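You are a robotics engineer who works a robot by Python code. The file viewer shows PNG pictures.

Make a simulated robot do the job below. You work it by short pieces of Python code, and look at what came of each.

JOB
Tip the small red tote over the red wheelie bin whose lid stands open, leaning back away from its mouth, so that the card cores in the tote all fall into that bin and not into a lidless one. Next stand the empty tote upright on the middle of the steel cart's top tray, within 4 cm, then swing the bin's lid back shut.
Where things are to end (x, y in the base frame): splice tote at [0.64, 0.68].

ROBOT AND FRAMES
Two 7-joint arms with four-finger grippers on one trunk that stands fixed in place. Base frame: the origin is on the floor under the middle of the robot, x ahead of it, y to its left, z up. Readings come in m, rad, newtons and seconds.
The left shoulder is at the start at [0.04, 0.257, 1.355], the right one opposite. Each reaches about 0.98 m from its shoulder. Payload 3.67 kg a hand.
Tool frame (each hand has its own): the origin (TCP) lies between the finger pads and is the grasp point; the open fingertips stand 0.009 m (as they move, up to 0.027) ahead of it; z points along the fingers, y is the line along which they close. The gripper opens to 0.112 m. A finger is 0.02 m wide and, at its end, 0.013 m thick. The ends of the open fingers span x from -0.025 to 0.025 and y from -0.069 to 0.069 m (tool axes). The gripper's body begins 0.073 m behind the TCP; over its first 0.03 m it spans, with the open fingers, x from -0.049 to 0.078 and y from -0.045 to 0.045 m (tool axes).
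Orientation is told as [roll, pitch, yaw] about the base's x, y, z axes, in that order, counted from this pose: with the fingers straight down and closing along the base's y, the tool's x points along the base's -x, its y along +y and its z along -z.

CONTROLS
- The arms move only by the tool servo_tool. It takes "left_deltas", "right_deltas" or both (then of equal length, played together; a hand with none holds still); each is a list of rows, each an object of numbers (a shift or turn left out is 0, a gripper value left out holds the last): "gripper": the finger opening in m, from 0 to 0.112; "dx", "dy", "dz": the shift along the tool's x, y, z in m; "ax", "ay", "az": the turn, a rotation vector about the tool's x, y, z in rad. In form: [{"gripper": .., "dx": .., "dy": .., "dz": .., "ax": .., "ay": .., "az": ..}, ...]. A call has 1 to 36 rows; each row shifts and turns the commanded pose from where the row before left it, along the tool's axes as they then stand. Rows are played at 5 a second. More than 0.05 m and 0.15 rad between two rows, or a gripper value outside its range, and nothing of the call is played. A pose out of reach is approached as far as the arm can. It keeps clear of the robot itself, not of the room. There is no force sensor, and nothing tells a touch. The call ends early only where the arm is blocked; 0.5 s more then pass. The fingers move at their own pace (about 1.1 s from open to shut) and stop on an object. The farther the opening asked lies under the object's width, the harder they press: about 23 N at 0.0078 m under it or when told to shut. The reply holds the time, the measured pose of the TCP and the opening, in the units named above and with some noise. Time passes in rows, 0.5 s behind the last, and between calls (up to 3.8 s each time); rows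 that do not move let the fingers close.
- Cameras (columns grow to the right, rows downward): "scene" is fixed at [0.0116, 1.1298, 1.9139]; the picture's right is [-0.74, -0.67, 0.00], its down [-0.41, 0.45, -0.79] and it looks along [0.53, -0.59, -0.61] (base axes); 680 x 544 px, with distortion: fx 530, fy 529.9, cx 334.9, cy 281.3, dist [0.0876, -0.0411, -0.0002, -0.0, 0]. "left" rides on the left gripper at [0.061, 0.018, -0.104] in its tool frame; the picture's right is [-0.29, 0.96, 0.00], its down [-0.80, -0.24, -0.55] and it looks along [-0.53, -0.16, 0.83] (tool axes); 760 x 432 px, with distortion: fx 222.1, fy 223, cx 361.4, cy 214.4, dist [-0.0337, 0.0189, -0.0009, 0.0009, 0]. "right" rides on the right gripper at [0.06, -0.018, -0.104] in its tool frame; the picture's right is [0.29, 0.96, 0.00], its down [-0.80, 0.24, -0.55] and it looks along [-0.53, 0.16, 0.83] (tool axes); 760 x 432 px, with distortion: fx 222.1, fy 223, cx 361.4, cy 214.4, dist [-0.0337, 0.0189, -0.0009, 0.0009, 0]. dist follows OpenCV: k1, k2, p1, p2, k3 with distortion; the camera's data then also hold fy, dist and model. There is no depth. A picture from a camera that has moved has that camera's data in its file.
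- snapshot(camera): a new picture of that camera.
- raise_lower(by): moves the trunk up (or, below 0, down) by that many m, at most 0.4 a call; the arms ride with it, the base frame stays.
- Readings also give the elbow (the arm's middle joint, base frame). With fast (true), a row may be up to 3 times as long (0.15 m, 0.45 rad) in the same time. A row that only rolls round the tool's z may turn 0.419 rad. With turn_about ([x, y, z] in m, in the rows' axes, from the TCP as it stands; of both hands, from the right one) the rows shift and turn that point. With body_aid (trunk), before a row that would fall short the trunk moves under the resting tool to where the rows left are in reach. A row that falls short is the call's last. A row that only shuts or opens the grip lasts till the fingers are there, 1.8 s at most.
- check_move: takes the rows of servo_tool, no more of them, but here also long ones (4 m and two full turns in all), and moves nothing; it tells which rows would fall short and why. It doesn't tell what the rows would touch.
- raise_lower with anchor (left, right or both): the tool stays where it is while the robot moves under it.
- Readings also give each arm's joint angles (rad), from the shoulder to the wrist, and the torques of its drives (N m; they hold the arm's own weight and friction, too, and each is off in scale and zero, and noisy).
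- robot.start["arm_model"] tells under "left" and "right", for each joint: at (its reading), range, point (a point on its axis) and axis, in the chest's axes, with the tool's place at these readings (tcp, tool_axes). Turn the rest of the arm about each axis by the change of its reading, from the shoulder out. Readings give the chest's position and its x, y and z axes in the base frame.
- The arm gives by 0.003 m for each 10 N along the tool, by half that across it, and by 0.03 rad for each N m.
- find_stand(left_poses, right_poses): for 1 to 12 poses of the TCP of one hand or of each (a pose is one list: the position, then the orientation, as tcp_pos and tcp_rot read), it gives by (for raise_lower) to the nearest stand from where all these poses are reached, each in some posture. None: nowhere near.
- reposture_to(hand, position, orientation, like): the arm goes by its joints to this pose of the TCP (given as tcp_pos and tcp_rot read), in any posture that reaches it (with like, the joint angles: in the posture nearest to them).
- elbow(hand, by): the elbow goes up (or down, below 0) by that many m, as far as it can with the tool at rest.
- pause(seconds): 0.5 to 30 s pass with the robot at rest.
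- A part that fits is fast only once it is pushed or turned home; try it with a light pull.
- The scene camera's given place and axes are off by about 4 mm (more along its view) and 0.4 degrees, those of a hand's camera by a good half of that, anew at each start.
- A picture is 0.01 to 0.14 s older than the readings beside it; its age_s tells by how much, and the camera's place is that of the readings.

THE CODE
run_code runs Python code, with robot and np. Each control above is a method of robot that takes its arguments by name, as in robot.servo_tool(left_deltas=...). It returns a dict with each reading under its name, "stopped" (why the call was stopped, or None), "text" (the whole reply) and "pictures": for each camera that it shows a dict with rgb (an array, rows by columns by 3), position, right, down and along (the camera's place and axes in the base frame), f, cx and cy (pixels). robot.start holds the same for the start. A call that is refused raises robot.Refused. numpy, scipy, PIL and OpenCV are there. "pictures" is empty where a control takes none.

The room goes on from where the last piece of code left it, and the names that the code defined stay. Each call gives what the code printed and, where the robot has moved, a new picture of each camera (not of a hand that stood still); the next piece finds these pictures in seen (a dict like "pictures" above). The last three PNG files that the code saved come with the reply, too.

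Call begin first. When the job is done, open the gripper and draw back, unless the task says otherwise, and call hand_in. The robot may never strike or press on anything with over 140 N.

Request:
begin()

```text
The code runs in /workdir/runs/start0.
time: 0.0
left_tcp_pos: [0.3874, 0.3317, 1.6062]
left_tcp_rot: [0.0, 0.001, 0.001]
left_finger_gap: 0.1121
left_joint angles: [0.023, 2.435, 0.616, 1.524, 2.531, -2.012, 0.468]
left_joint torques: [10.02, 9.63, 7.22, -7.85, 0.22, -0.09, -0.03]
left_elbow: [0.0574, 0.4678, 1.6345]
right_tcp_pos: [0.3486, -0.04, 1.5843]
right_tcp_rot: [0.0, 0.001, -0.002]
right_finger_gap: 0.1119
right_joint angles: [2.463, 0.445, -1.461, 1.536, -0.709, 2.009, -1.796]
right_joint torques: [14.97, -0.48, 6.73, -6.68, 0.05, -0.03, 0.08]
right_elbow: [0.2445, -0.3801, 1.6182]
trunk travel left (down, up): [-0.475, 0.039]
chest position: [0.0046, 0.0011, 1.3554]
chest axes: [[1.0, -0.0004, -0.0032], [0.0004, 1.0, -0.001], [0.0032, 0.001, 1.0]]
at 0 s; pictures: scene, right, left
```

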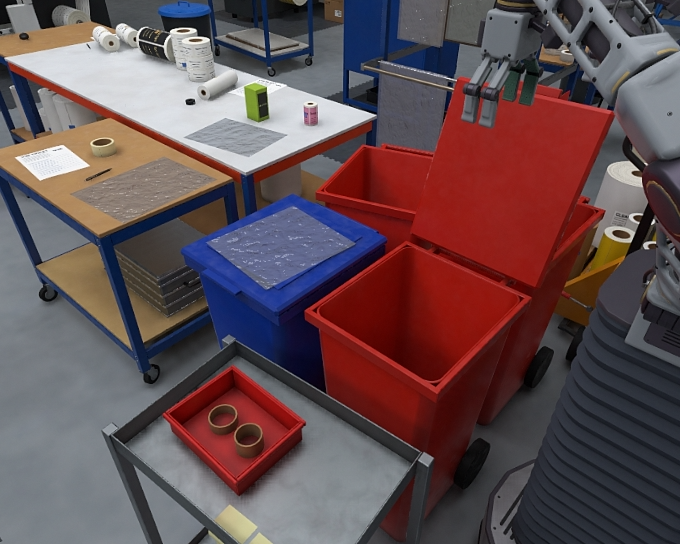

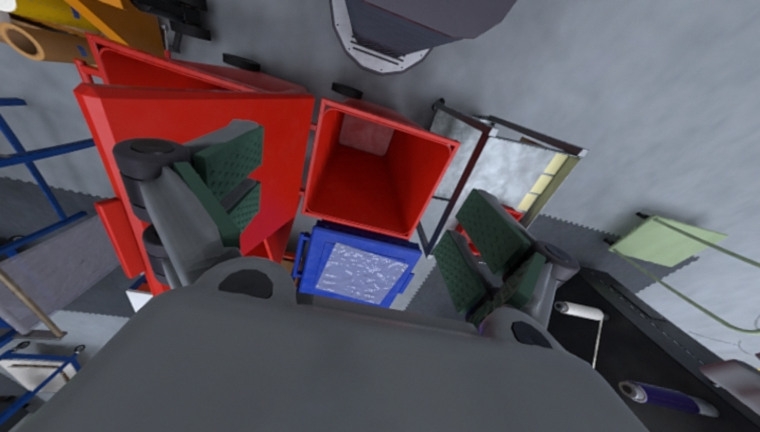

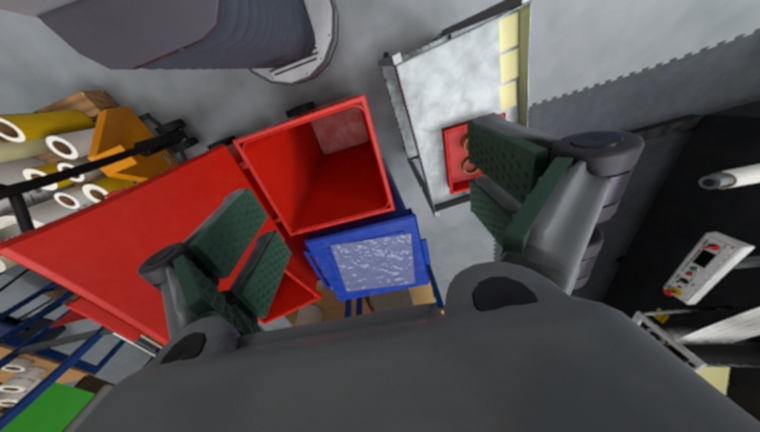

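```python
import numpy as np, cv2
from PIL import Image
st=robot.start
print(st.keys())
print(st['arm_model'])
for k,p in st['pictures'].items():
    print(k,{a:(b if a!='rgb' else b.shape) for a,b in p.items()})
def crop(p,box,s,name):
    im=Image.fromarray(p['rgb']).crop(box); im=im.resize((im.width*s,im.height*s),Image.BICUBIC); im.save(name)
crop(st['pictures']['scene'],(90,320,450,544),3,'a.png')
crop(st['pictures']['scene'],(280,50,680,420),3,'b.png')
```

```text
dict_keys(['stopped', 'text', 'time', 'left_tcp_pos', 'left_tcp_rot', 'left_finger_gap', 'left_joint angles', 'left_joint torques', 'left_elbow', 'right_tcp_pos', 'right_tcp_rot', 'right_finger_gap', 'right_joint angles', 'right_joint torques', 'right_elbow', 'trunk travel left (down, up)', 'chest position', 'chest axes', 'pictures', 'arm_model'])
{'left': {'at': [0.02217, 2.43421, 0.61558, 1.5228, 2.5302, -2.01236, 0.46705], 'range': [[-1.15192, 2.96706], [-0.40143, 2.56563], [-2.56563, 2.56563], [0.03491, 2.51327], [-2.86234, 2.86234], [-2.00713, 2.00713], [-3.00197, 3.00197]], 'point': [[0.0357, 0.1797, 0.0012], [0.0357, 0.2552, 0.0013], [0.0337, 0.3237, 0.0815], [0.055, 0.4692, 0.2813], [0.1561, 0.4387, 0.3604], [0.3747, 0.328, 0.4776], [0.375, 0.328, 0.4226]], 'axis': [[0.0, -1.0, -0.001], [0.9997, 0.0, 0.0253], [0.0193, -0.6492, -0.7604], [0.5906, 0.621, -0.5152], [-0.8049, 0.4076, -0.4314], [-0.4504, -0.8928, -0.0032], [-0.0054, -0.0008, 1.0]], 'slides': [False, False, False, False, False, False, False], 'tcp': [0.3759, 0.3282, 0.2561], 'tool_axes': [[-1.0, 0.0002, -0.0054], [0.0002, 1.0, 0.0008], [0.0054, 0.0008, -1.0]]}, 'right': {'at': [2.46266, 0.44558, -1.46032, 1.53572, -0.70913, 2.0094, -1.79647], 'range': [[-1.15192, 2.96706], [-0.40143, 2.56563], [-2.56563, 2.56563], [0.03491, 2.51327], [-2.86234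, 2.86234], [-2.00713, 2.00713], [-3.00197, 3.00197]], 'point': [[0.0357, -0.1824, 0.0009], [0.0357, -0.2579, 0.0008], [0.0952, -0.3034, 0.075], [0.24, -0.3806, 0.2612], [0.2838, -0.2829, 0.3382], [0.3385, -0.0436, 0.4546], [0.3389, -0.0435, 0.3996]], 'axis': [[0.0, -1.0, -0.001], [0.7803, 0.0006, -0.6255], [0.5644, -0.4316, 0.7037], [-0.8052, -0.1, 0.5845], [0.2016, 0.8808, 0.4284], [-0.9742, 0.2254, -0.0052], [0.006, 0.0029, -1.0]], 'slides': [False, False, False, False, False, False, False], 'tcp': [0.3398, -0.043, 0.2331], 'tool_axes': [[-1.0, 0.0016, -0.006], [0.0016, 1.0, 0.0029], [0.006, 0.0029, -1.0]]}}
scene {'position': array([0.0116, 1.1298, 1.9139]), 'right': array([-0.7393, -0.6733,  0.    ]), 'down': array([-0.4104,  0.4506, -0.7928]), 'along': array([ 0.5338, -0.5862, -0.6095]), 'f': 530.0, 'cx': 334.9, 'cy': 281.3, 'fy': 529.9, 'dist': array([ 0.0876, -0.0411, -0.0002, -0.    ,  0.    ]), 'model': 'radial', 'age_s': 0.113, 'rgb': (544, 680, 3)}
right {'position': array([ 0.2902, -0.0569,  1.6877]), 'right': array([-0.2846,  0.9586,  0.0018]), 'down': array([0.7989, 0.2362, 0.5531]), 'along': array([ 0.5298,  0.1589, -0.8331]), 'f': 222.1, 'cx': 361.4, 'cy': 214.4, 'fy': 223.0, 'dist': array([-0.0337,  0.0189, -0.0009,  0.0009,  0.    ]), 'model': 'radial', 'age_s': 0.128, 'rgb': (432, 760, 3)}
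left {'position': array([0.327 , 0.3488, 1.7115]), 'right': array([ 2.887e-01,  9.574e-01, -6.000e-04]), 'down': array([ 0.7982, -0.2402,  0.5524]), 'along': array([ 0.5287, -0.1601, -0.8335]), 'f': 222.1, 'cx': 361.4, 'cy': 214.4, 'fy': 223.0, 'dist': array([-0.0337,  0.0189, -0.0009,  0.0009,  0.    ]), 'model': 'radial', 'age_s': 0.13, 'rgb': (432, 760, 3)}
at 0 s; pictures: a.png, b.png
```

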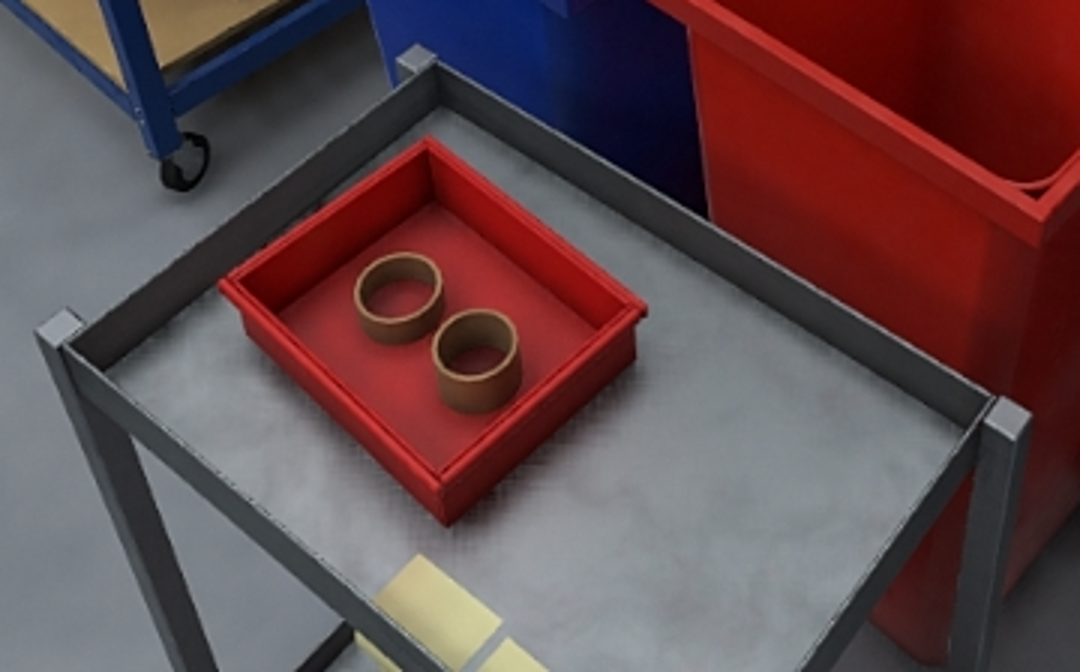

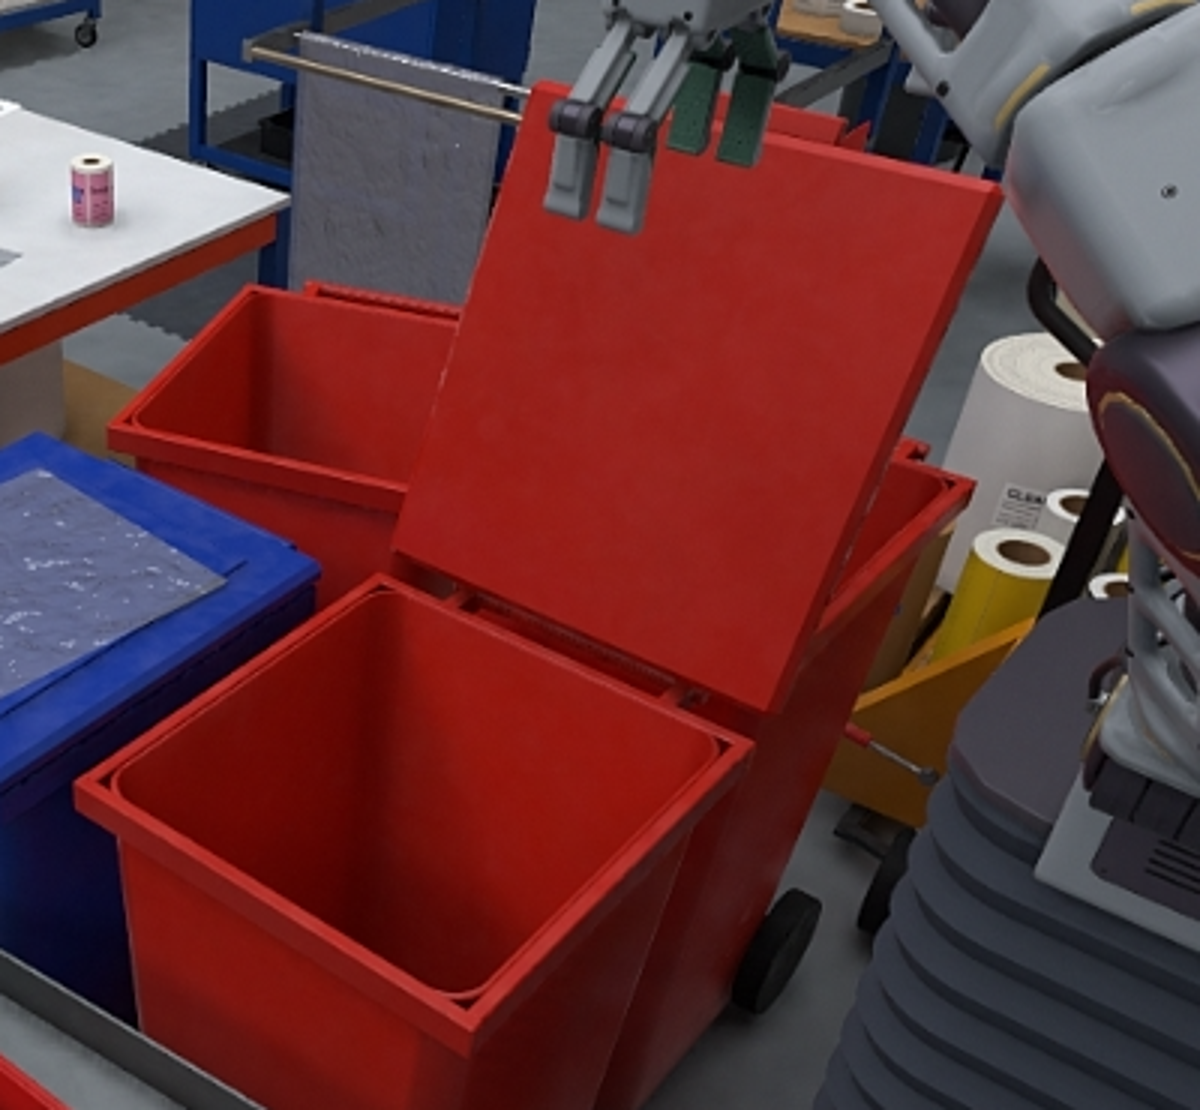

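```python
from scipy.spatial.transform import Rotation as Rot
P0=st['pictures']
def K(p): return np.array([[p['f'],0,p['cx']],[0,p['fy'],p['cy']],[0,0,1.]])
def ray(p,uv):
    x=cv2.undistortPointsIter(np.array([[uv]],float),K(p),np.array(p['dist'],float),None,None,(3,50,1e-9))[0,0]
    d=x[0]*p['right']+x[1]*p['down']+p['along']
    return np.array(p['position']),d/np.linalg.norm(d)
def onz(p,uv,z):
    o,d=ray(p,uv); return o+d*(z-o[2])/d[2]
def tri(*obs):
    A=np.zeros((3,3));b=np.zeros(3);rs=[]
    for p,uv in obs:
        o,d=ray(p,uv);M=np.eye(3)-np.outer(d,d);A+=M;b+=M@o;rs.append((o,M))
    X=np.linalg.solve(A,b)
    return X.round(4),[round(float(np.linalg.norm(M@(X-o))),4) for o,M in rs]
def proj(p,X):
    X=np.atleast_2d(np.array(X,float))-p['position']
    C=np.stack([X@p['right'],X@p['down'],X@p['along']],1)
    uv,_=cv2.projectPoints(C,np.zeros(3),np.zeros(3),K(p),np.array(p['dist'],float))
    return uv[:,0]
def gcrop(p,box,s,name,pts=None,step=20):
    from PIL import ImageDraw
    im=Image.fromarray(p['rgb']).crop(box); im=im.resize((im.width*s,im.height*s),Image.BICUBIC)
    d=ImageDraw.Draw(im)
    for x in range((box[0]//step+1)*step,box[2],step):
        X=(x+.5-box[0])*s; d.line([X,0,X,8],fill='yellow'); d.text((X+2,8),str(x),fill='yellow')
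    for y in range((box[1]//step+1)*step,box[3],step):
        Y=(y+.5-box[1])*s; d.line([0,Y,8,Y],fill='yellow'); d.text((10,Y-5),str(y),fill='yellow')
    if pts is not None:
        for u,v in proj(p,pts):
            X=(u+.5-box[0])*s;Y=(v+.5-box[1])*s
            d.ellipse([X-3,Y-3,X+3,Y+3],outline='cyan')
    im.save(name)
gcrop(P0['left'],(200,0,560,300),4,'a.png')
gcrop(P0['right'],(60,0,600,320),3,'b.png')
```

```text
at 0 s; pictures: a.png, b.png
```

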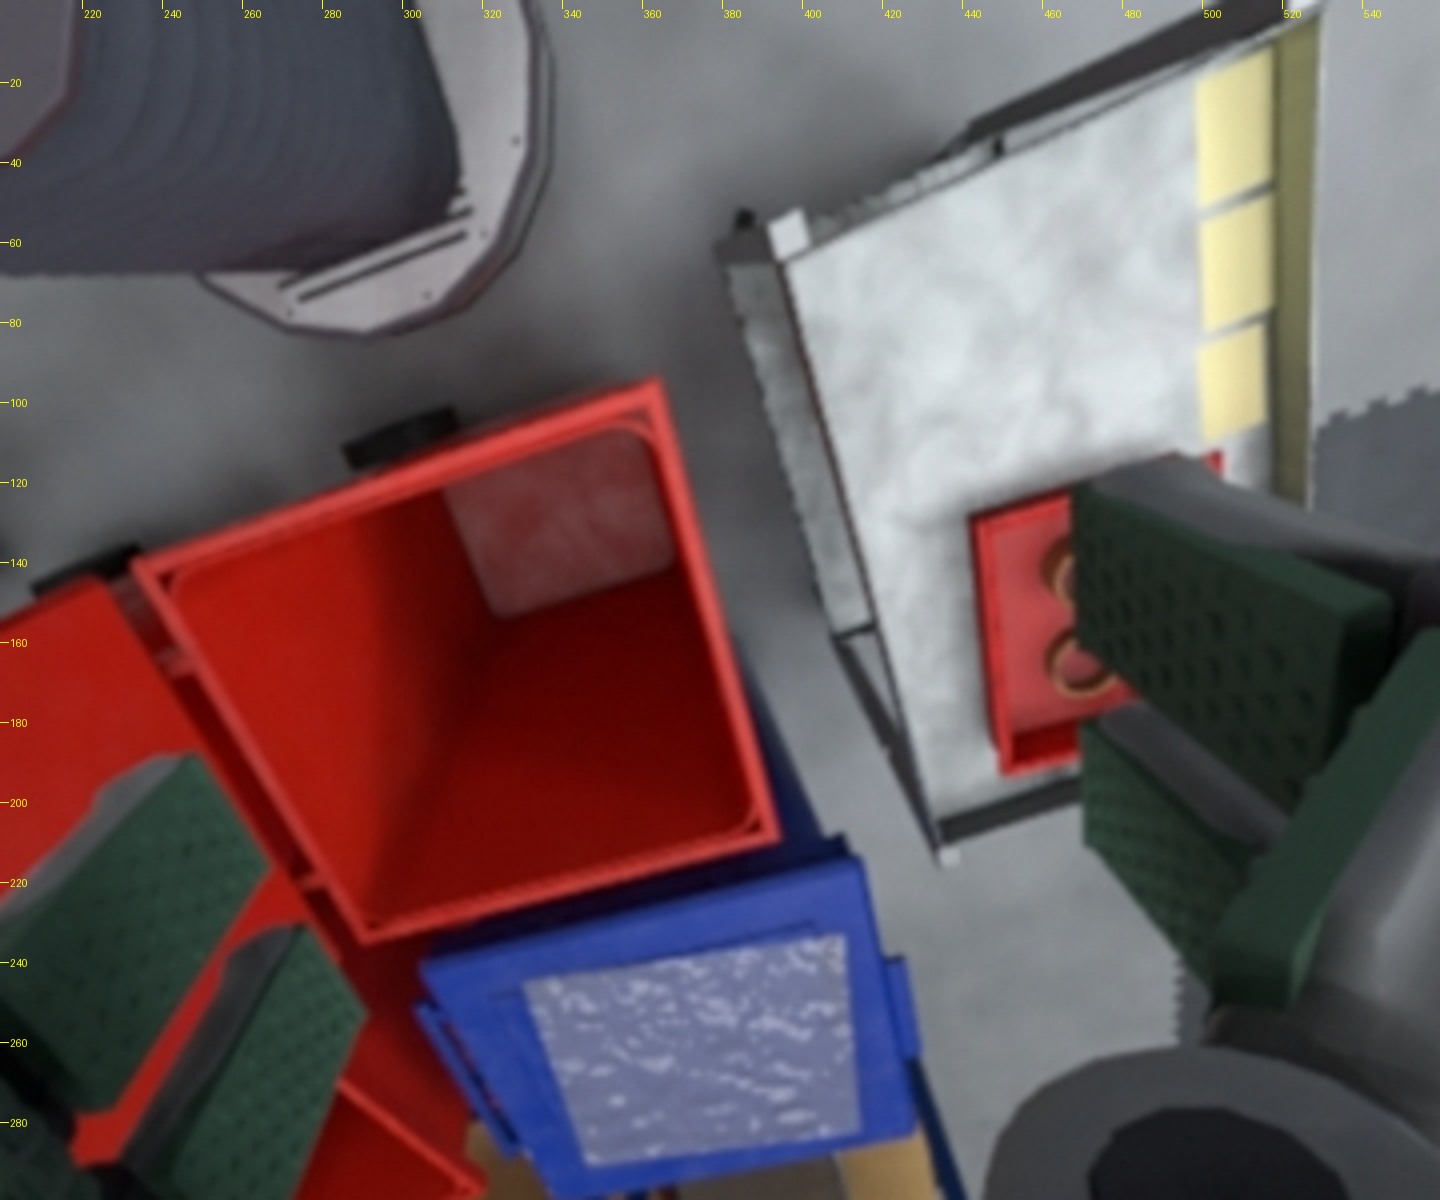

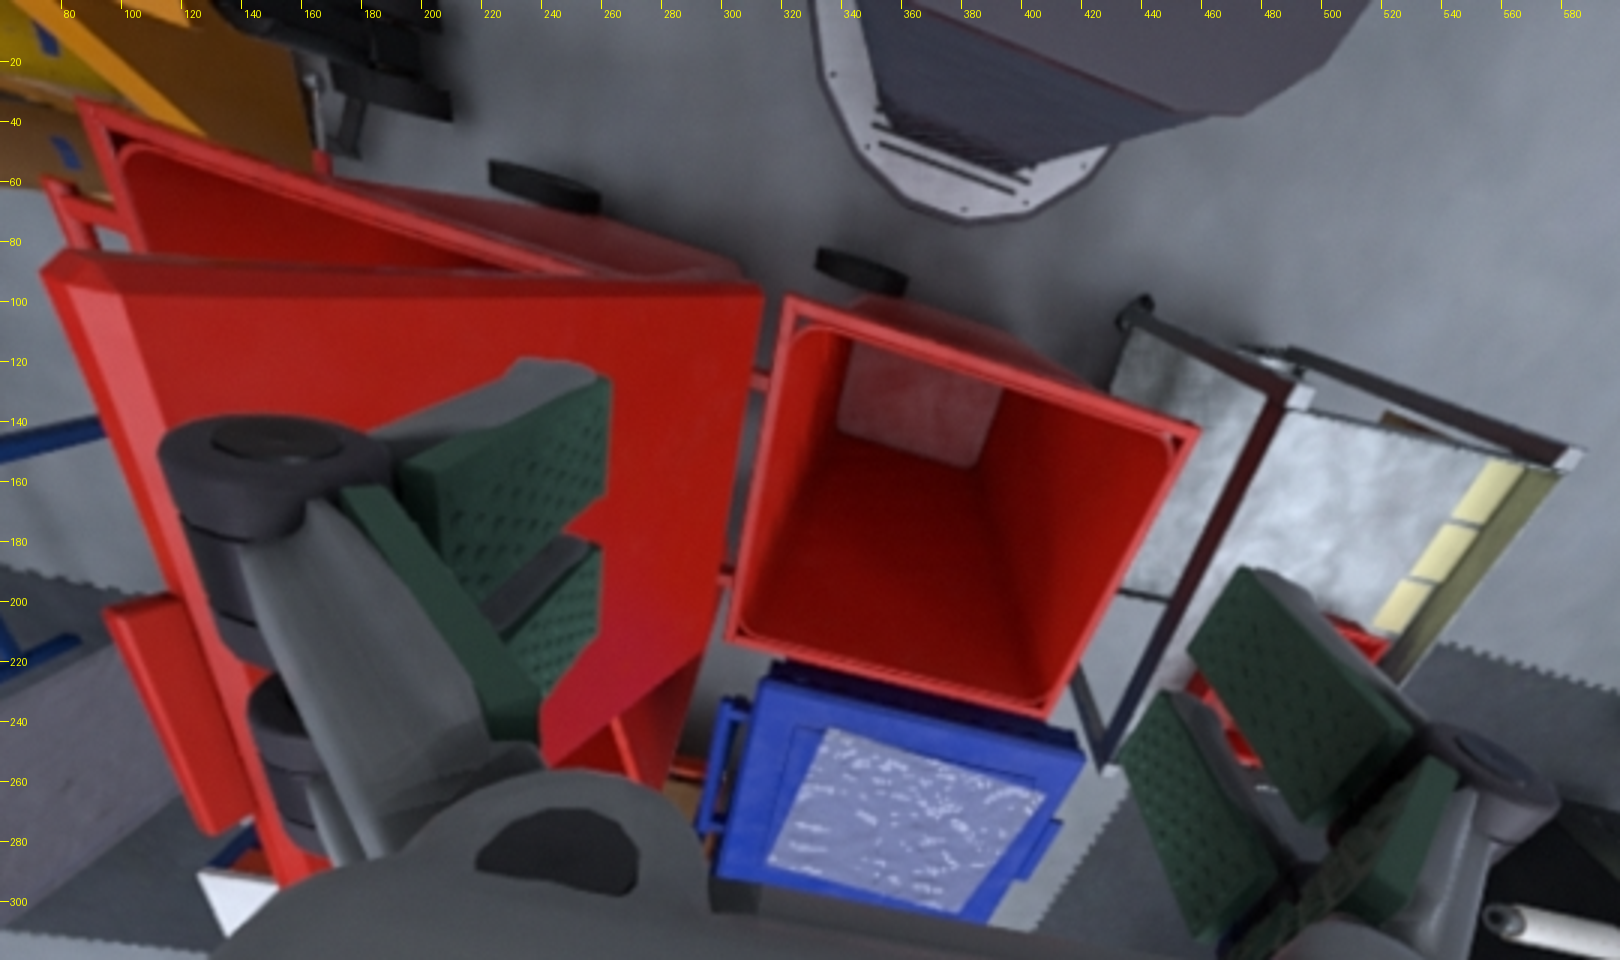

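```python
S,L,R=P0['scene'],P0['left'],P0['right']
def c(x,y,ox,oy,s): return (ox+x/s-.5,oy+y/s-.5)
sb=lambda x,y:c(x,y,280,50,3); sa=lambda x,y:c(x,y,90,320,3); l=lambda x,y:c(x,y,200,0,4); r=lambda x,y:c(x,y,60,0,3)
print('bin fn',tri((S,sb(475,1020)),(L,l(658,380)),(R,r(1200,430))))
print('bin ff',tri((S,sb(77,780)),(L,l(778,838)),(R,r(1045,715))))
print('bin bn',tri((S,sb(752,742)),(L,l(133,563)),(R,r(787,296))))
print('bin bf',tri((S,sb(380,573)),(L,l(365,942)),(R,r(727,638))))
print('lid top near',tri((S,sb(990,197)),(R,r(70,285))))
print('lid top near outer',tri((S,sb(1002,187)),(R,r(42,270))))
print('lid bottom near',tri((S,sb(768,710)),(R,r(762,297))))
print('post near-right',tri((S,sa(1008,418)),(L,l(789,234)),(R,r(1298,396))))
print('post far-right',tri((S,sa(416,58)),(L,l(948,857)),(R,r(1110,772))))
print('post near-left',tri((L,l(1303,2)),(R,r(1570,460))))
print('tote near right',tri((S,sa(647,308)),(L,l(970,515))))
print('tote far right',tri((S,sa(428,137)),(L,l(1003,775))))
print('tote near left',tri((S,sa(440,487)),(L,l(1222,452))))
```

```text
bin fn (array([0.4006, 0.3312, 0.926 ]), [0.0055, 0.0061, 0.0043])
bin ff (array([0.8491, 0.3317, 0.9154]), [0.008, 0.0051, 0.0061])
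bin bn (array([ 0.4009, -0.1481,  0.9256]), [0.0049, 0.0041, 0.0024])
bin bf (array([ 0.8435, -0.1475,  0.9228]), [0.0078, 0.0033, 0.0067])
lid top near (array([ 0.4078, -0.352 ,  1.4023]), [0.0017, 0.0017])
lid top near outer (array([ 0.4001, -0.3462,  1.4144]), [0.0013, 0.0013])
lid bottom near (array([ 0.4051, -0.1702,  0.9527]), [0.0015, 0.0015])
post near-right (array([0.3386, 0.4608, 0.8531]), [0.0046, 0.0057, 0.0033])
post far-right (array([0.9751, 0.5182, 0.8534]), [0.0068, 0.0054, 0.0021])
post near-left (array([0.3085, 0.8375, 0.8557]), [0.001, 0.001])
tote near right (array([0.5972, 0.5801, 0.8678]), [0.0095, 0.0095])
tote far right (array([0.8711, 0.5845, 0.8737]), [0.0055, 0.0055])
tote near left (array([0.5983, 0.7925, 0.8774]), [0.0041, 0.0041])
at 0 s; pictures: none, as the robot has not moved
```

```python
R0=np.diag([-1.,1,-1])
def rpy2R(r): return Rot.from_euler('xyz',r).as_matrix()@R0
def R2rpy(Rm): return Rot.from_matrix(Rm@R0.T).as_euler('xyz')
def Rx(d): return Rot.from_euler('x',d,degrees=True).as_matrix()
def Ry(d): return Rot.from_euler('y',d,degrees=True).as_matrix()
def Rz(d): return Rot.from_euler('z',d,degrees=True).as_matrix()
cur=dict(st)
def upd(r):
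    for k,v in r.items():
        if k not in('pictures',): cur[k]=v
    if r.get('stopped'): print('STOPPED',r['stopped'])
    return r
def pose(h): return np.array(cur[h+'_tcp_pos']),rpy2R(cur[h+'_tcp_rot'])
def show(h):
    print(h,'p',cur[h+'_tcp_pos'],'rpy',np.degrees(cur[h+'_tcp_rot']).round(1),'gap',cur[h+'_finger_gap'],'\n  q',cur[h+'_joint angles'],'tau',cur[h+'_joint torques'],'elbow',cur[h+'_elbow'],'chest',cur['chest position'])
def mkrows(p0,Rm0,wps,ds=0.03,da=0.10):
    rows=[];p,Rm=np.array(p0,float),Rm0
    for (p1,R1) in wps:
        p1=np.array(p1,float)
        rv=Rot.from_matrix(Rm.T@R1).as_rotvec()
        n=max(1,int(np.ceil(max(np.linalg.norm(p1-p)/ds,np.linalg.norm(rv)/da)-1e-6)))
        dp=(p1-p)/n
        for i in range(n):
            d=Rm.T@dp; a=rv/n
            rows.append(dict(dx=float(d[0]),dy=float(d[1]),dz=float(d[2]),ax=float(a[0]),ay=float(a[1]),az=float(a[2])))
            Rm=Rm@Rot.from_rotvec(a).as_matrix()
        p=p1
    return rows
def go(h,wps,ds=0.03,da=0.10,grip=None,**kw):
    rows=mkrows(*pose(h),wps,ds,da)
    if grip is not None: rows[0]['gripper']=grip
    for i in range(0,len(rows),36):
        r=upd(robot.servo_tool(**{h+'_deltas':rows[i:i+36]},**kw))
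        if r['stopped']: print(r['text']);break
    show(h); return r
def chk(h,wps,ds=0.3,da=0.5):
    rows=mkrows(*pose(h),wps,ds,da)
    r=robot.check_move(**{h+'_deltas':rows}); print(len(rows),r['text']); return r
def grip(h,g):
    r=upd(robot.servo_tool(**{h+'_deltas':[{'gripper':g}]})); show(h); return r
AM=st['arm_model']
def fk(h,q,chest=None):
    m=AM[h]; T=np.eye(3); t=np.zeros(3); pts=[]
    for i in range(7):
        a=np.array(m['axis'][i]);a=a/np.linalg.norm(a);pt=np.array(m['point'][i])
        pts.append(T@pt+t)
        Ri=Rot.from_rotvec(a*(q[i]-m['at'][i])).as_matrix()
        t=t+T@(pt-Ri@pt); T=T@Ri
    ch=np.array(cur['chest position'] if chest is None else chest); CA=np.array(st['chest axes']).T
    return CA@(T@np.array(m['tcp'])+t)+ch, CA@T@np.array(m['tool_axes']).T, np.array(pts)@CA.T+ch
print(fk('left',st['left_joint angles']))
from scipy.optimize import least_squares
def ik(h,p,Rm,q0,chest=None,w=0.02):
    rg=np.array(AM[h]['range']); q0=np.clip(q0,rg[:,0]+.031,rg[:,1]-.031)
    def f(q):
        a,b,_=fk(h,q,chest)
        return np.r_[(a-p)*10,Rot.from_matrix(b@Rm.T).as_rotvec()*3,w*(q-q0)]
    s=least_squares(f,q0,bounds=(rg[:,0]+.03,rg[:,1]-.03))
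    return s.x,np.linalg.norm(s.fun[:3])/10,np.linalg.norm(s.fun[3:6])/3
chk('left',[([0.55,0.60,1.25],R0)])
for nm,u in [('note1',(420,556)),('note1b',(503,622)),('trayfl far',(438,108)),('trayfl farleft',(108,372)),('tote bottom nl',(447,525)),('tote bottom nr',(636,358))]:
    print(nm,onz(S,sa(*u),0.80).round(3))
for u in [(428,137),(647,308),(440,487),(219,285)]: print(onz(S,sa(*u),0.87).round(3))
```

```text
(array([0.38108446, 0.32874145, 1.61006408]), array([[-1.00001612e+00,  9.18230715e-04,  2.55389615e-03],
       [ 9.11975776e-04,  1.00000038e+00,  4.91823268e-04],
       [-2.55320443e-03,  4.94356477e-04, -1.00001714e+00]]), array([[0.04037572, 0.18078692, 1.35630606],
       [0.04040622, 0.25628702, 1.35633056],
       [0.03862248, 0.3248047 , 1.43652112],
       [0.06044368, 0.47033034, 1.63624762],
       [0.16172815, 0.43965706, 1.71504496],
       [0.3805149 , 0.32860972, 1.8315679 ],
       [0.38065829, 0.32859276, 1.77656696]]))
2 every row is in reach
note1 [0.615 0.812 0.8  ]
note1b [0.532 0.804 0.8  ]
trayfl far [0.962 0.515 0.8  ]
trayfl farleft [0.928 0.881 0.8  ]
tote bottom nl [0.619 0.784 0.8  ]
tote bottom nr [0.618 0.587 0.8  ]
[0.881 0.582 0.87 ]
[0.606 0.582 0.87 ]
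[0.607 0.791 0.87 ]
[0.878 0.795 0.87 ]
at 0 s; pictures: scene
```

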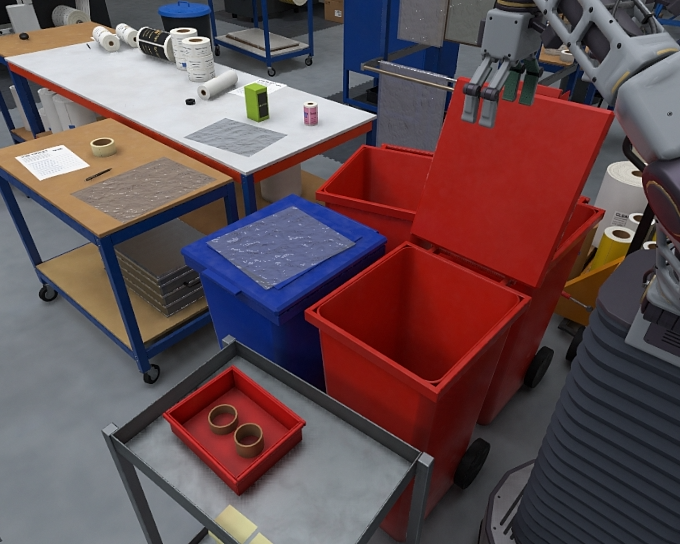

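```python
go('left',[([0.55,0.60,1.25],R0)])
P1=robot.snapshot(camera='left')['pictures']['left']
go('left',[([0.58,0.62,1.08],R0)])
P2=robot.snapshot(camera='left')['pictures']['left']
gcrop(P1,(240,0,560,300),4,'a.png'); gcrop(P2,(240,0,560,300),4,'b.png')
```

```text
left p [0.5508, 0.6013, 1.2522] rpy [0.  0.1 0.1] gap 0.1121 
  q [-0.469, 2.059, 0.337, 1.377, 2.032, -1.485, -0.019] tau [18.16, 16.91, 11.94, -4.57, 0.12, -0.17, -0.01] elbow [0.1467, 0.5615, 1.4979] chest [0.0055, 0.0025, 1.3544]
left p [0.5776, 0.6173, 1.0792] rpy [0.  0.1 0.1] gap 0.1121 
  q [-0.901, 2.089, 0.403, 1.262, 2.08, -1.166, -0.086] tau [19.53, 13.03, 10.28, -4.81, 0.18, 0.05, -0.03] elbow [0.2031, 0.5569, 1.4464] chest [0.0052, 0.0022, 1.3545]
at 6 s; pictures: scene, left, a.png, b.png
```

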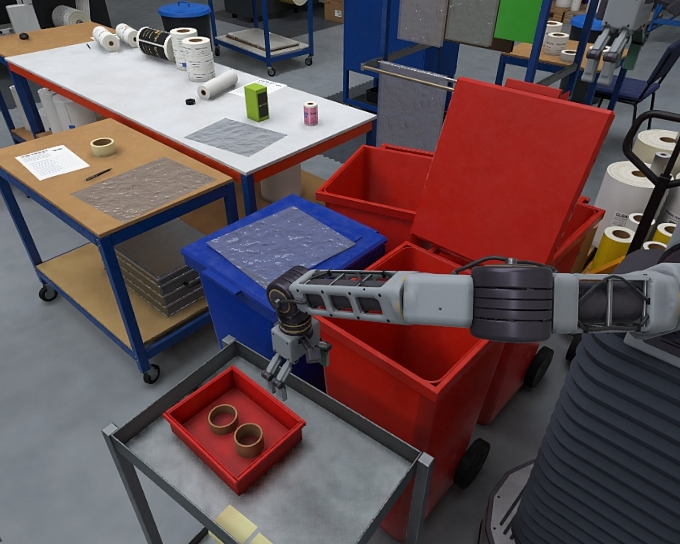

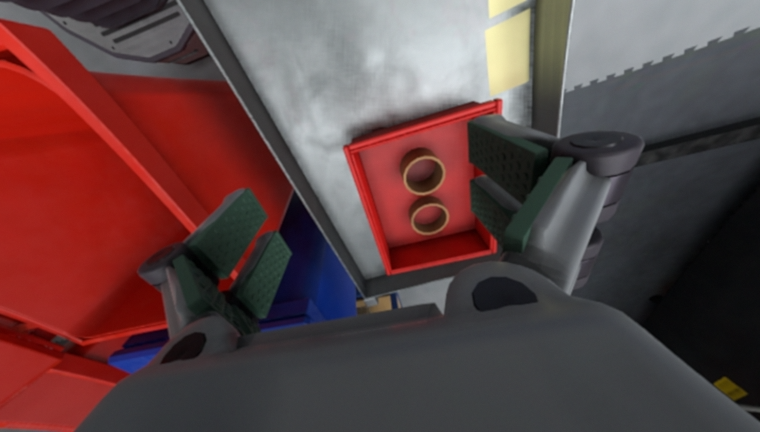

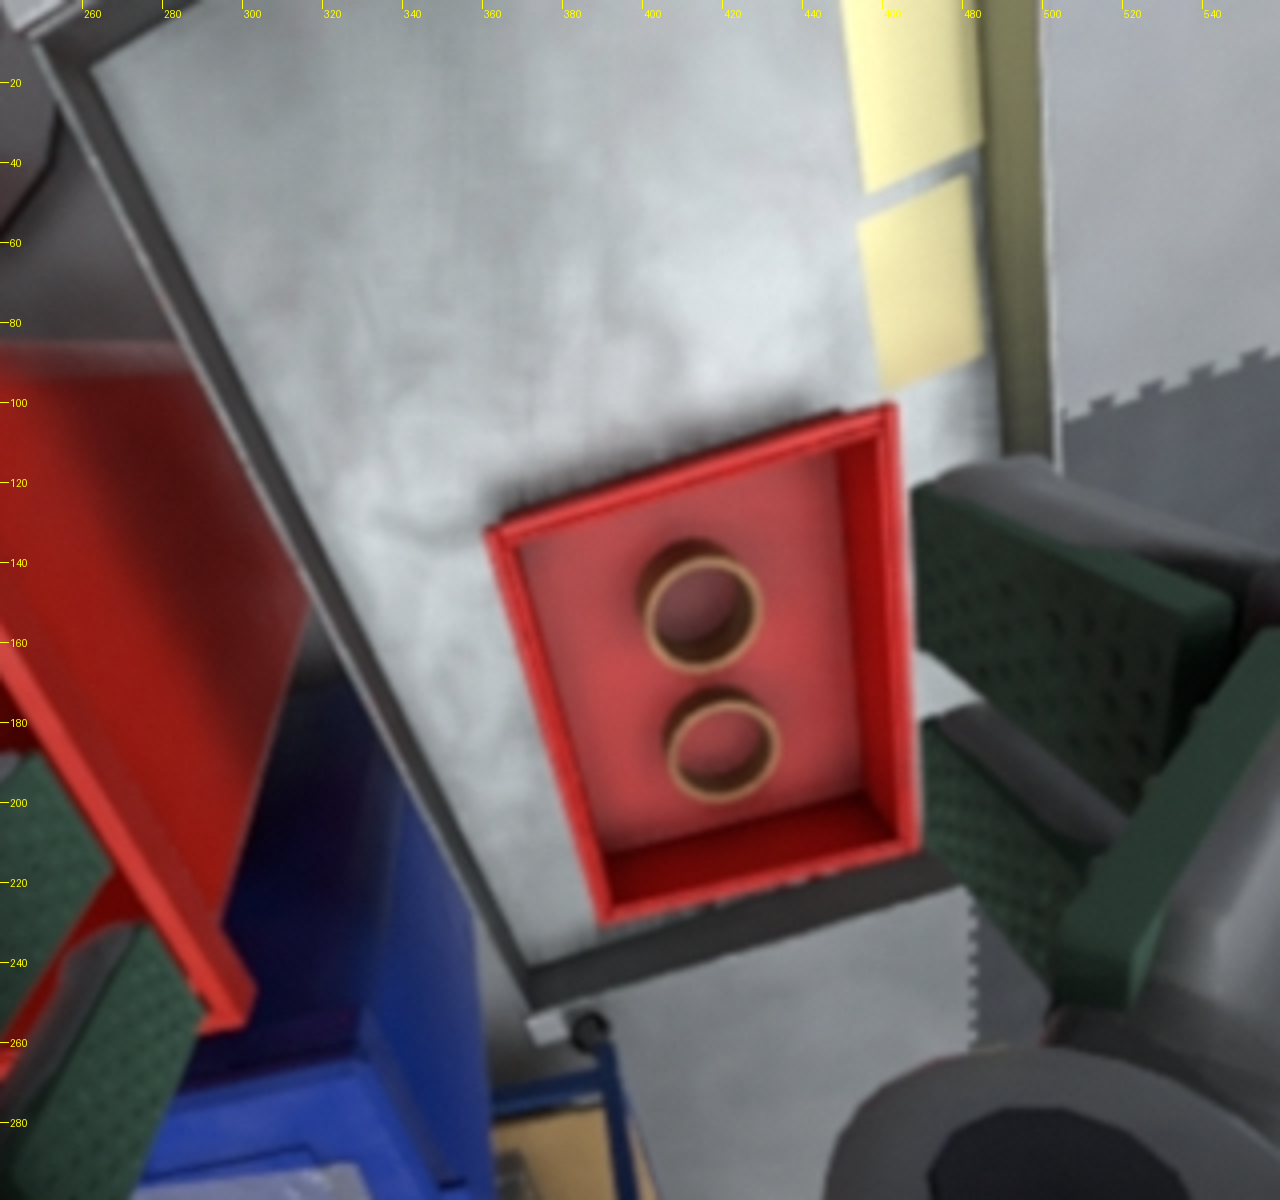

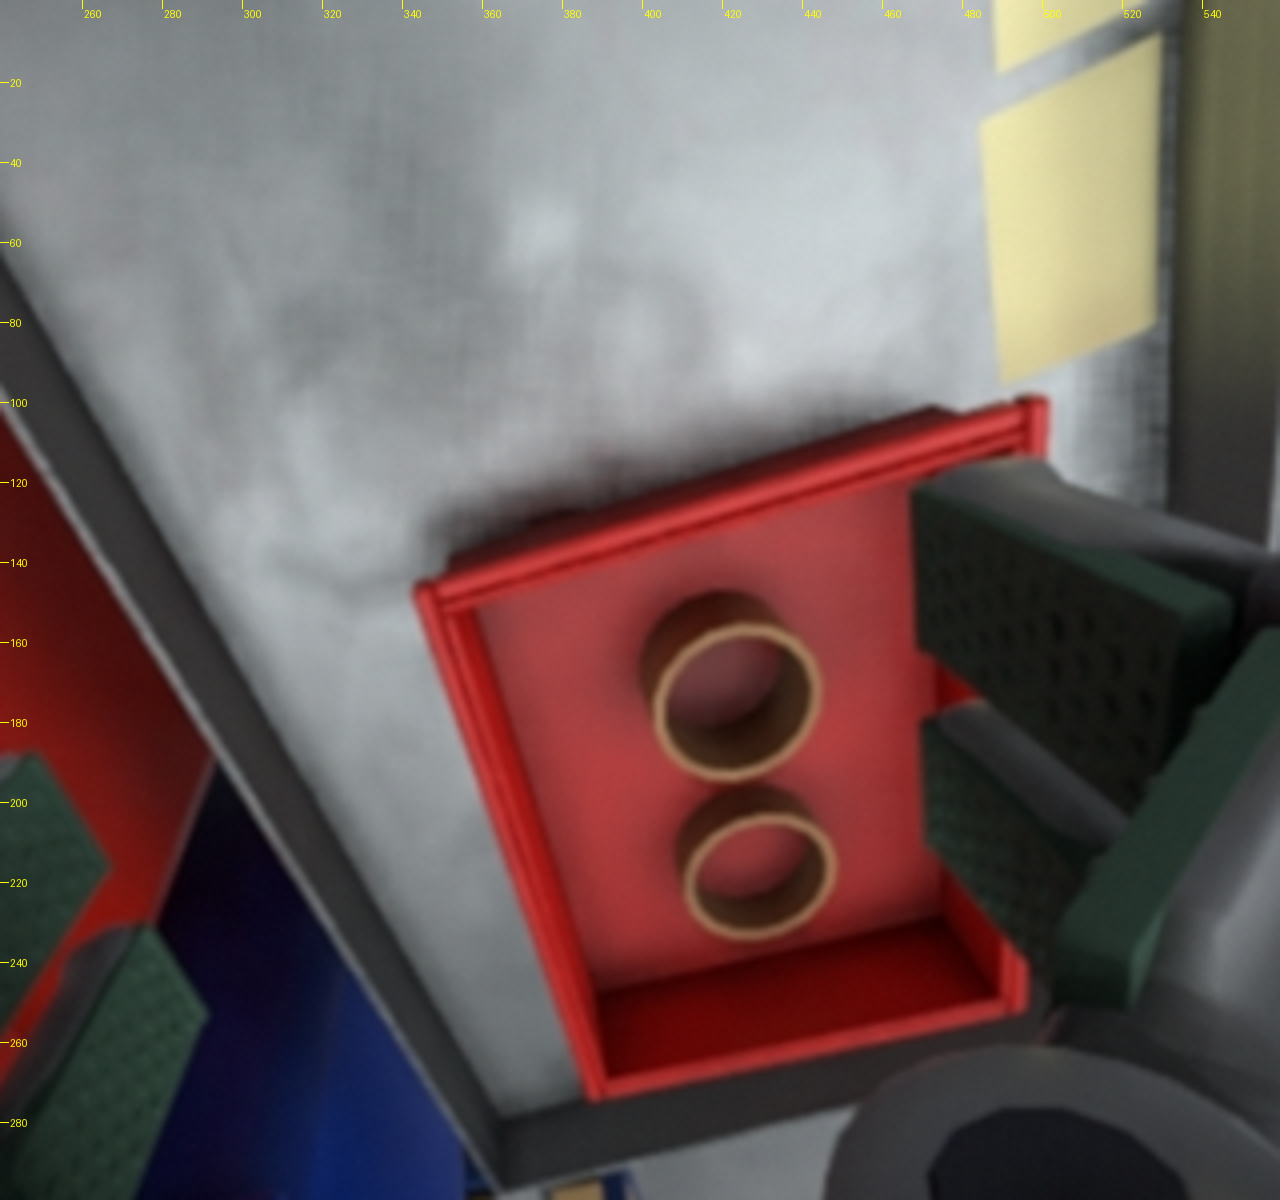

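```python
a=lambda x,y:c(x,y,240,0,4)
for nm,u1,u2,us in [('nr',(486,532),(415,592),(647,308)),('nl',(897,403),(1047,398),(440,487)),('fr',(600,925),(588,1102),(428,137)),('fl',(921,851),(1027,1008),(219,285)),
   ('floor fl',(862,790),(942,917),None),('core1',(702,614),(737,702),(477,343)),('core2',(722,750),(760,876),(399,286)),('note',(884,392),(1003,385),(420,556)),('note b',(858,222),(980,123),(503,622)),('tray fr',(527,968),(497,1118),(438,108))]:
    o=[(P1,a(*u1)),(P2,a(*u2))]
    print(nm,tri(*o), tri(*o,(S,sa(*us))) if us else '')
```

```text
nr (array([0.5986, 0.585 , 0.8813]), [0.0002, 0.0002]) (array([0.6002, 0.5852, 0.8779]), [0.0012, 0.0008, 0.0019])
nl (array([0.6022, 0.7993, 0.8626]), [0.0006, 0.0006]) (array([0.5995, 0.7929, 0.8785]), [0.0016, 0.0018, 0.0024])
fr (array([0.8682, 0.5838, 0.8772]), [0.0008, 0.0008]) (array([0.8772, 0.5829, 0.8699]), [0.0026, 0.0014, 0.0031])
fl (array([0.8812, 0.8023, 0.8629]), [0.0002, 0.0002]) (array([0.8727, 0.7977, 0.8734]), [0.0008, 0.0022, 0.0022])
floor fl (array([0.8543, 0.7815, 0.8155]), [0.0002, 0.0002]) 
core1 (array([0.6827, 0.6885, 0.8571]), [0.0001, 0.0001]) (array([0.684 , 0.689 , 0.8588]), [0.0019, 0.0021, 0.004])
core2 (array([0.7802, 0.6888, 0.8424]), [0.0002, 0.0002]) (array([0.784 , 0.6895, 0.8415]), [0.0029, 0.0025, 0.0054])
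note (array([0.6098, 0.8169, 0.7954]), [0.001, 0.001]) (array([0.6087, 0.8133, 0.8058]), [0.0021, 0.0014, 0.0027])
note b (array([0.5257, 0.8135, 0.7812]), [0.0006, 0.0006]) (array([0.526 , 0.8045, 0.8065]), [0.0024, 0.0018, 0.0031])
tray fr (array([0.955 , 0.5111, 0.7997]), [0.0011, 0.0011]) (array([0.9702, 0.5076, 0.7863]), [0.003, 0.002, 0.003])
at 6 s; pictures: none, as the robot has not moved
```

```python
np.set_printoptions(precision=3,suppress=True,linewidth=160)
def sim(h,wps,q=None,chest=None,start=None,verbose=True,n=6):
    q=np.array(cur[h+'_joint angles']) if q is None else q
    p,Rm=pose(h) if start is None else start
    for p1,R1 in wps:
        rv=Rot.from_matrix(Rm.T@R1).as_rotvec(); worst=0
        for s in np.linspace(0,1,n+1)[1:]:
            q,ep,er=ik(h,p+(np.array(p1)-p)*s,Rm@Rot.from_rotvec(rv*s).as_matrix(),q,chest); worst=max(worst,ep+er*.1)
        p,Rm=np.array(p1,float),R1
        pts=fk(h,q,chest)[2]
        if verbose: print(p,'q',q.round(2),'err %.3f'%worst,'elb',pts[3].round(2),'wr',pts[5].round(2))
    return q
for phi in (10,20):
  for cz in (1.30,1.2):
    print('phi',phi,'cz',cz)
    Rg=Ry(-phi)@R0
    W=[([0.737,0.592,0.95],Rg),([0.737,0.592,0.85],Rg),([0.70,0.592,1.05],Rg),([0.62,0.03,1.08],Rg),([0.62,0.03,1.13],Rx(-30)@Rg),([0.62,0.06,1.18],Rx(-60)@Rg),([0.62,0.12,1.19],Rx(-90)@Rg),([0.62,0.17,1.19],Rx(-120)@Rg),([0.62,0.19,1.18],Rx(-135)@Rg)]
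    sim('left',W,chest=[0.005,0.002,cz])
```

```text
phi 10 cz 1.3
[0.737 0.592 0.95 ] q [-1.12  2.54  0.06  1.04  2.83 -0.7  -0.35] err 0.060 elb [0.32 0.46 1.4 ] wr [0.64 0.57 1.19]
[0.737 0.592 0.85 ] q [-1.12  2.53  0.01  1.21  2.83 -0.47 -0.34] err 0.118 elb [0.31 0.46 1.4 ] wr [0.6  0.55 1.13]
[0.7   0.592 1.05 ] q [-1.08  2.54  0.09  0.89  2.82 -0.97 -0.38] err 0.092 elb [0.31 0.46 1.41] wr [0.66 0.59 1.27]
[0.62 0.03 1.08] q [-1.12  2.54  1.07  1.82  1.7  -1.05  1.14] err 0.080 elb [0.32 0.43 1.42] wr [0.53 0.11 1.31]
[0.62 0.03 1.13] q [-1.12  2.54  1.05  1.68  2.14 -0.77  0.86] err 0.066 elb [0.32 0.43 1.42] wr [0.58 0.14 1.32]
[0.62 0.06 1.18] q [-1.12  2.31  0.99  1.74  2.83 -0.58  0.23] err 0.007 elb [0.28 0.5  1.4 ] wr [0.58 0.25 1.3 ]
[0.62 0.12 1.19] q [-1.12  1.98  1.06  1.97  2.83 -0.49  0.29] err 0.094 elb [0.2  0.57 1.36] wr [0.51 0.32 1.3 ]
[0.62 0.17 1.19] q [-1.12  1.71  1.1   2.16  2.83 -0.34  0.47] err 0.177 elb [0.12 0.6  1.32] wr [0.44 0.36 1.3 ]
[0.62 0.19 1.18] q [-1.12  1.61  1.11  2.26  2.83 -0.18  0.64] err 0.220 elb [0.09 0.61 1.31] wr [0.41 0.37 1.3 ]
phi 10 cz 1.2
[0.737 0.592 0.95 ] q [-1.12  2.54  0.17  0.83  2.76 -0.97 -0.34] err 0.022 elb [0.32 0.45 1.3 ] wr [0.68 0.58 1.17]
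[0.737 0.592 0.85 ] q [-1.12  2.54  0.06  1.04  2.83 -0.7  -0.35] err 0.060 elb [0.32 0.46 1.3 ] wr [0.64 0.57 1.09]
[0.7   0.592 1.05 ] q [-0.93  2.53  0.1   0.87  2.75 -1.13 -0.34] err 0.040 elb [0.29 0.46 1.35] wr [0.66 0.59 1.27]
[0.62 0.03 1.08] q [-1.12  2.54  1.27  1.75  1.76 -1.27  1.09] err 0.065 elb [0.32 0.43 1.33] wr [0.54 0.1  1.3 ]
[0.62 0.03 1.13] q [-1.12  2.51  1.27  1.62  2.11 -1.01  0.91] err 0.052 elb [0.32 0.44 1.32] wr [0.58 0.14 1.32]
[0.62 0.06 1.18] q [-1.12  2.28  1.2   1.69  2.68 -0.74  0.47] err 0.000 elb [0.27 0.5  1.3 ] wr [0.58 0.25 1.29]
[0.62 0.12 1.19] q [-1.12  2.    1.22  1.9   2.83 -0.56  0.41] err 0.068 elb [0.2  0.56 1.27] wr [0.52 0.32 1.27]
[0.62 0.17 1.19] q [-1.12  1.78  1.26  2.13  2.83 -0.28  0.64] err 0.150 elb [0.14 0.59 1.24] wr [0.45 0.35 1.27]
[0.62 0.19 1.18] q [-1.12  1.7   1.27  2.24  2.83 -0.04  0.83] err 0.194 elb [0.11 0.6  1.23] wr [0.41 0.34 1.26]
phi 20 cz 1.3
[0.737 0.592 0.95 ] q [-1.12  2.49  0.1   1.08  2.83 -0.54 -0.39] err 0.040 elb [0.31 0.47 1.39] wr [0.63 0.57 1.17]
[0.737 0.592 0.85 ] q [-1.12  2.47  0.04  1.25  2.83 -0.32 -0.38] err 0.102 elb [0.3  0.47 1.39] wr [0.58 0.56 1.12]
[0.7   0.592 1.05 ] q [-0.95  2.47  0.05  1.1   2.8  -0.71 -0.38] err 0.075 elb [0.28 0.48 1.43] wr [0.62 0.59 1.26]
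[0.62 0.03 1.08] q [-1.12  2.54  1.07  1.89  1.5  -1.    1.28] err 0.067 elb [0.32 0.43 1.42] wr [0.51 0.1  1.3 ]
[0.62 0.03 1.13] q [-1.12  2.5   1.06  1.8   1.8  -0.66  1.16] err 0.053 elb [0.32 0.45 1.42] wr [0.54 0.13 1.31]
[0.62 0.06 1.18] q [-1.12  2.26  0.99  1.85  2.7  -0.35  0.35] err 0.000 elb [0.27 0.51 1.39] wr [0.54 0.24 1.28]
[0.62 0.12 1.19] q [-1.12  1.96  1.04  2.03  2.83 -0.3   0.32] err 0.080 elb [0.19 0.57 1.36] wr [0.49 0.31 1.29]
[0.62 0.17 1.19] q [-1.12  1.73  1.08  2.21  2.83 -0.14  0.57] err 0.161 elb [0.12 0.6  1.32] wr [0.43 0.35 1.29]
[0.62 0.19 1.18] q [-1.12  2.54  0.26  1.72  1.66  1.72  2.17] err 0.195 elb [0.32 0.45 1.4 ] wr [0.52 0.35 1.07]
phi 20 cz 1.2
[0.737 0.592 0.95 ] q [-1.12  2.43  0.3   0.89  2.63 -0.83 -0.32] err 0.000 elb [0.3  0.48 1.29] wr [0.66 0.59 1.16]
[0.737 0.592 0.85 ] q [-1.12  2.49  0.1   1.08  2.83 -0.54 -0.39] err 0.040 elb [0.31 0.47 1.29] wr [0.63 0.57 1.07]
[0.7   0.592 1.05 ] q [-0.78  2.49  0.02  1.1   2.78 -0.87 -0.35] err 0.018 elb [0.26 0.47 1.38] wr [0.62 0.59 1.26]
[0.62 0.03 1.08] q [-1.12  2.54  1.27  1.82  1.58 -1.22  1.2 ] err 0.050 elb [0.32 0.43 1.33] wr [0.52 0.08 1.29]
[0.62 0.03 1.13] q [-1.12  2.45  1.29  1.76  1.86 -0.9   1.13] err 0.037 elb [0.31 0.46 1.32] wr [0.54 0.13 1.31]
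[0.62 0.06 1.18] q [-1.12  2.21  1.23  1.83  2.4  -0.54  0.72] err 0.000 elb [0.26 0.52 1.29] wr [0.54 0.24 1.28]
[0.62 0.12 1.19] q [-1.12  1.97  1.19  1.98  2.83 -0.37  0.43] err 0.053 elb [0.19 0.57 1.26] wr [0.5  0.31 1.26]
[0.62 0.17 1.19] q [-1.12  1.77  1.23  2.18  2.83 -0.1   0.71] err 0.132 elb [0.14 0.6  1.23] wr [0.44 0.33 1.25]
[0.62 0.19 1.18] q [-1.12  2.32  0.54  1.73  1.51  1.49  2.23] err 0.145 elb [0.28 0.5  1.29] wr [0.54 0.34 1.03]
at 6 s; pictures: none, as the robot has not moved
```

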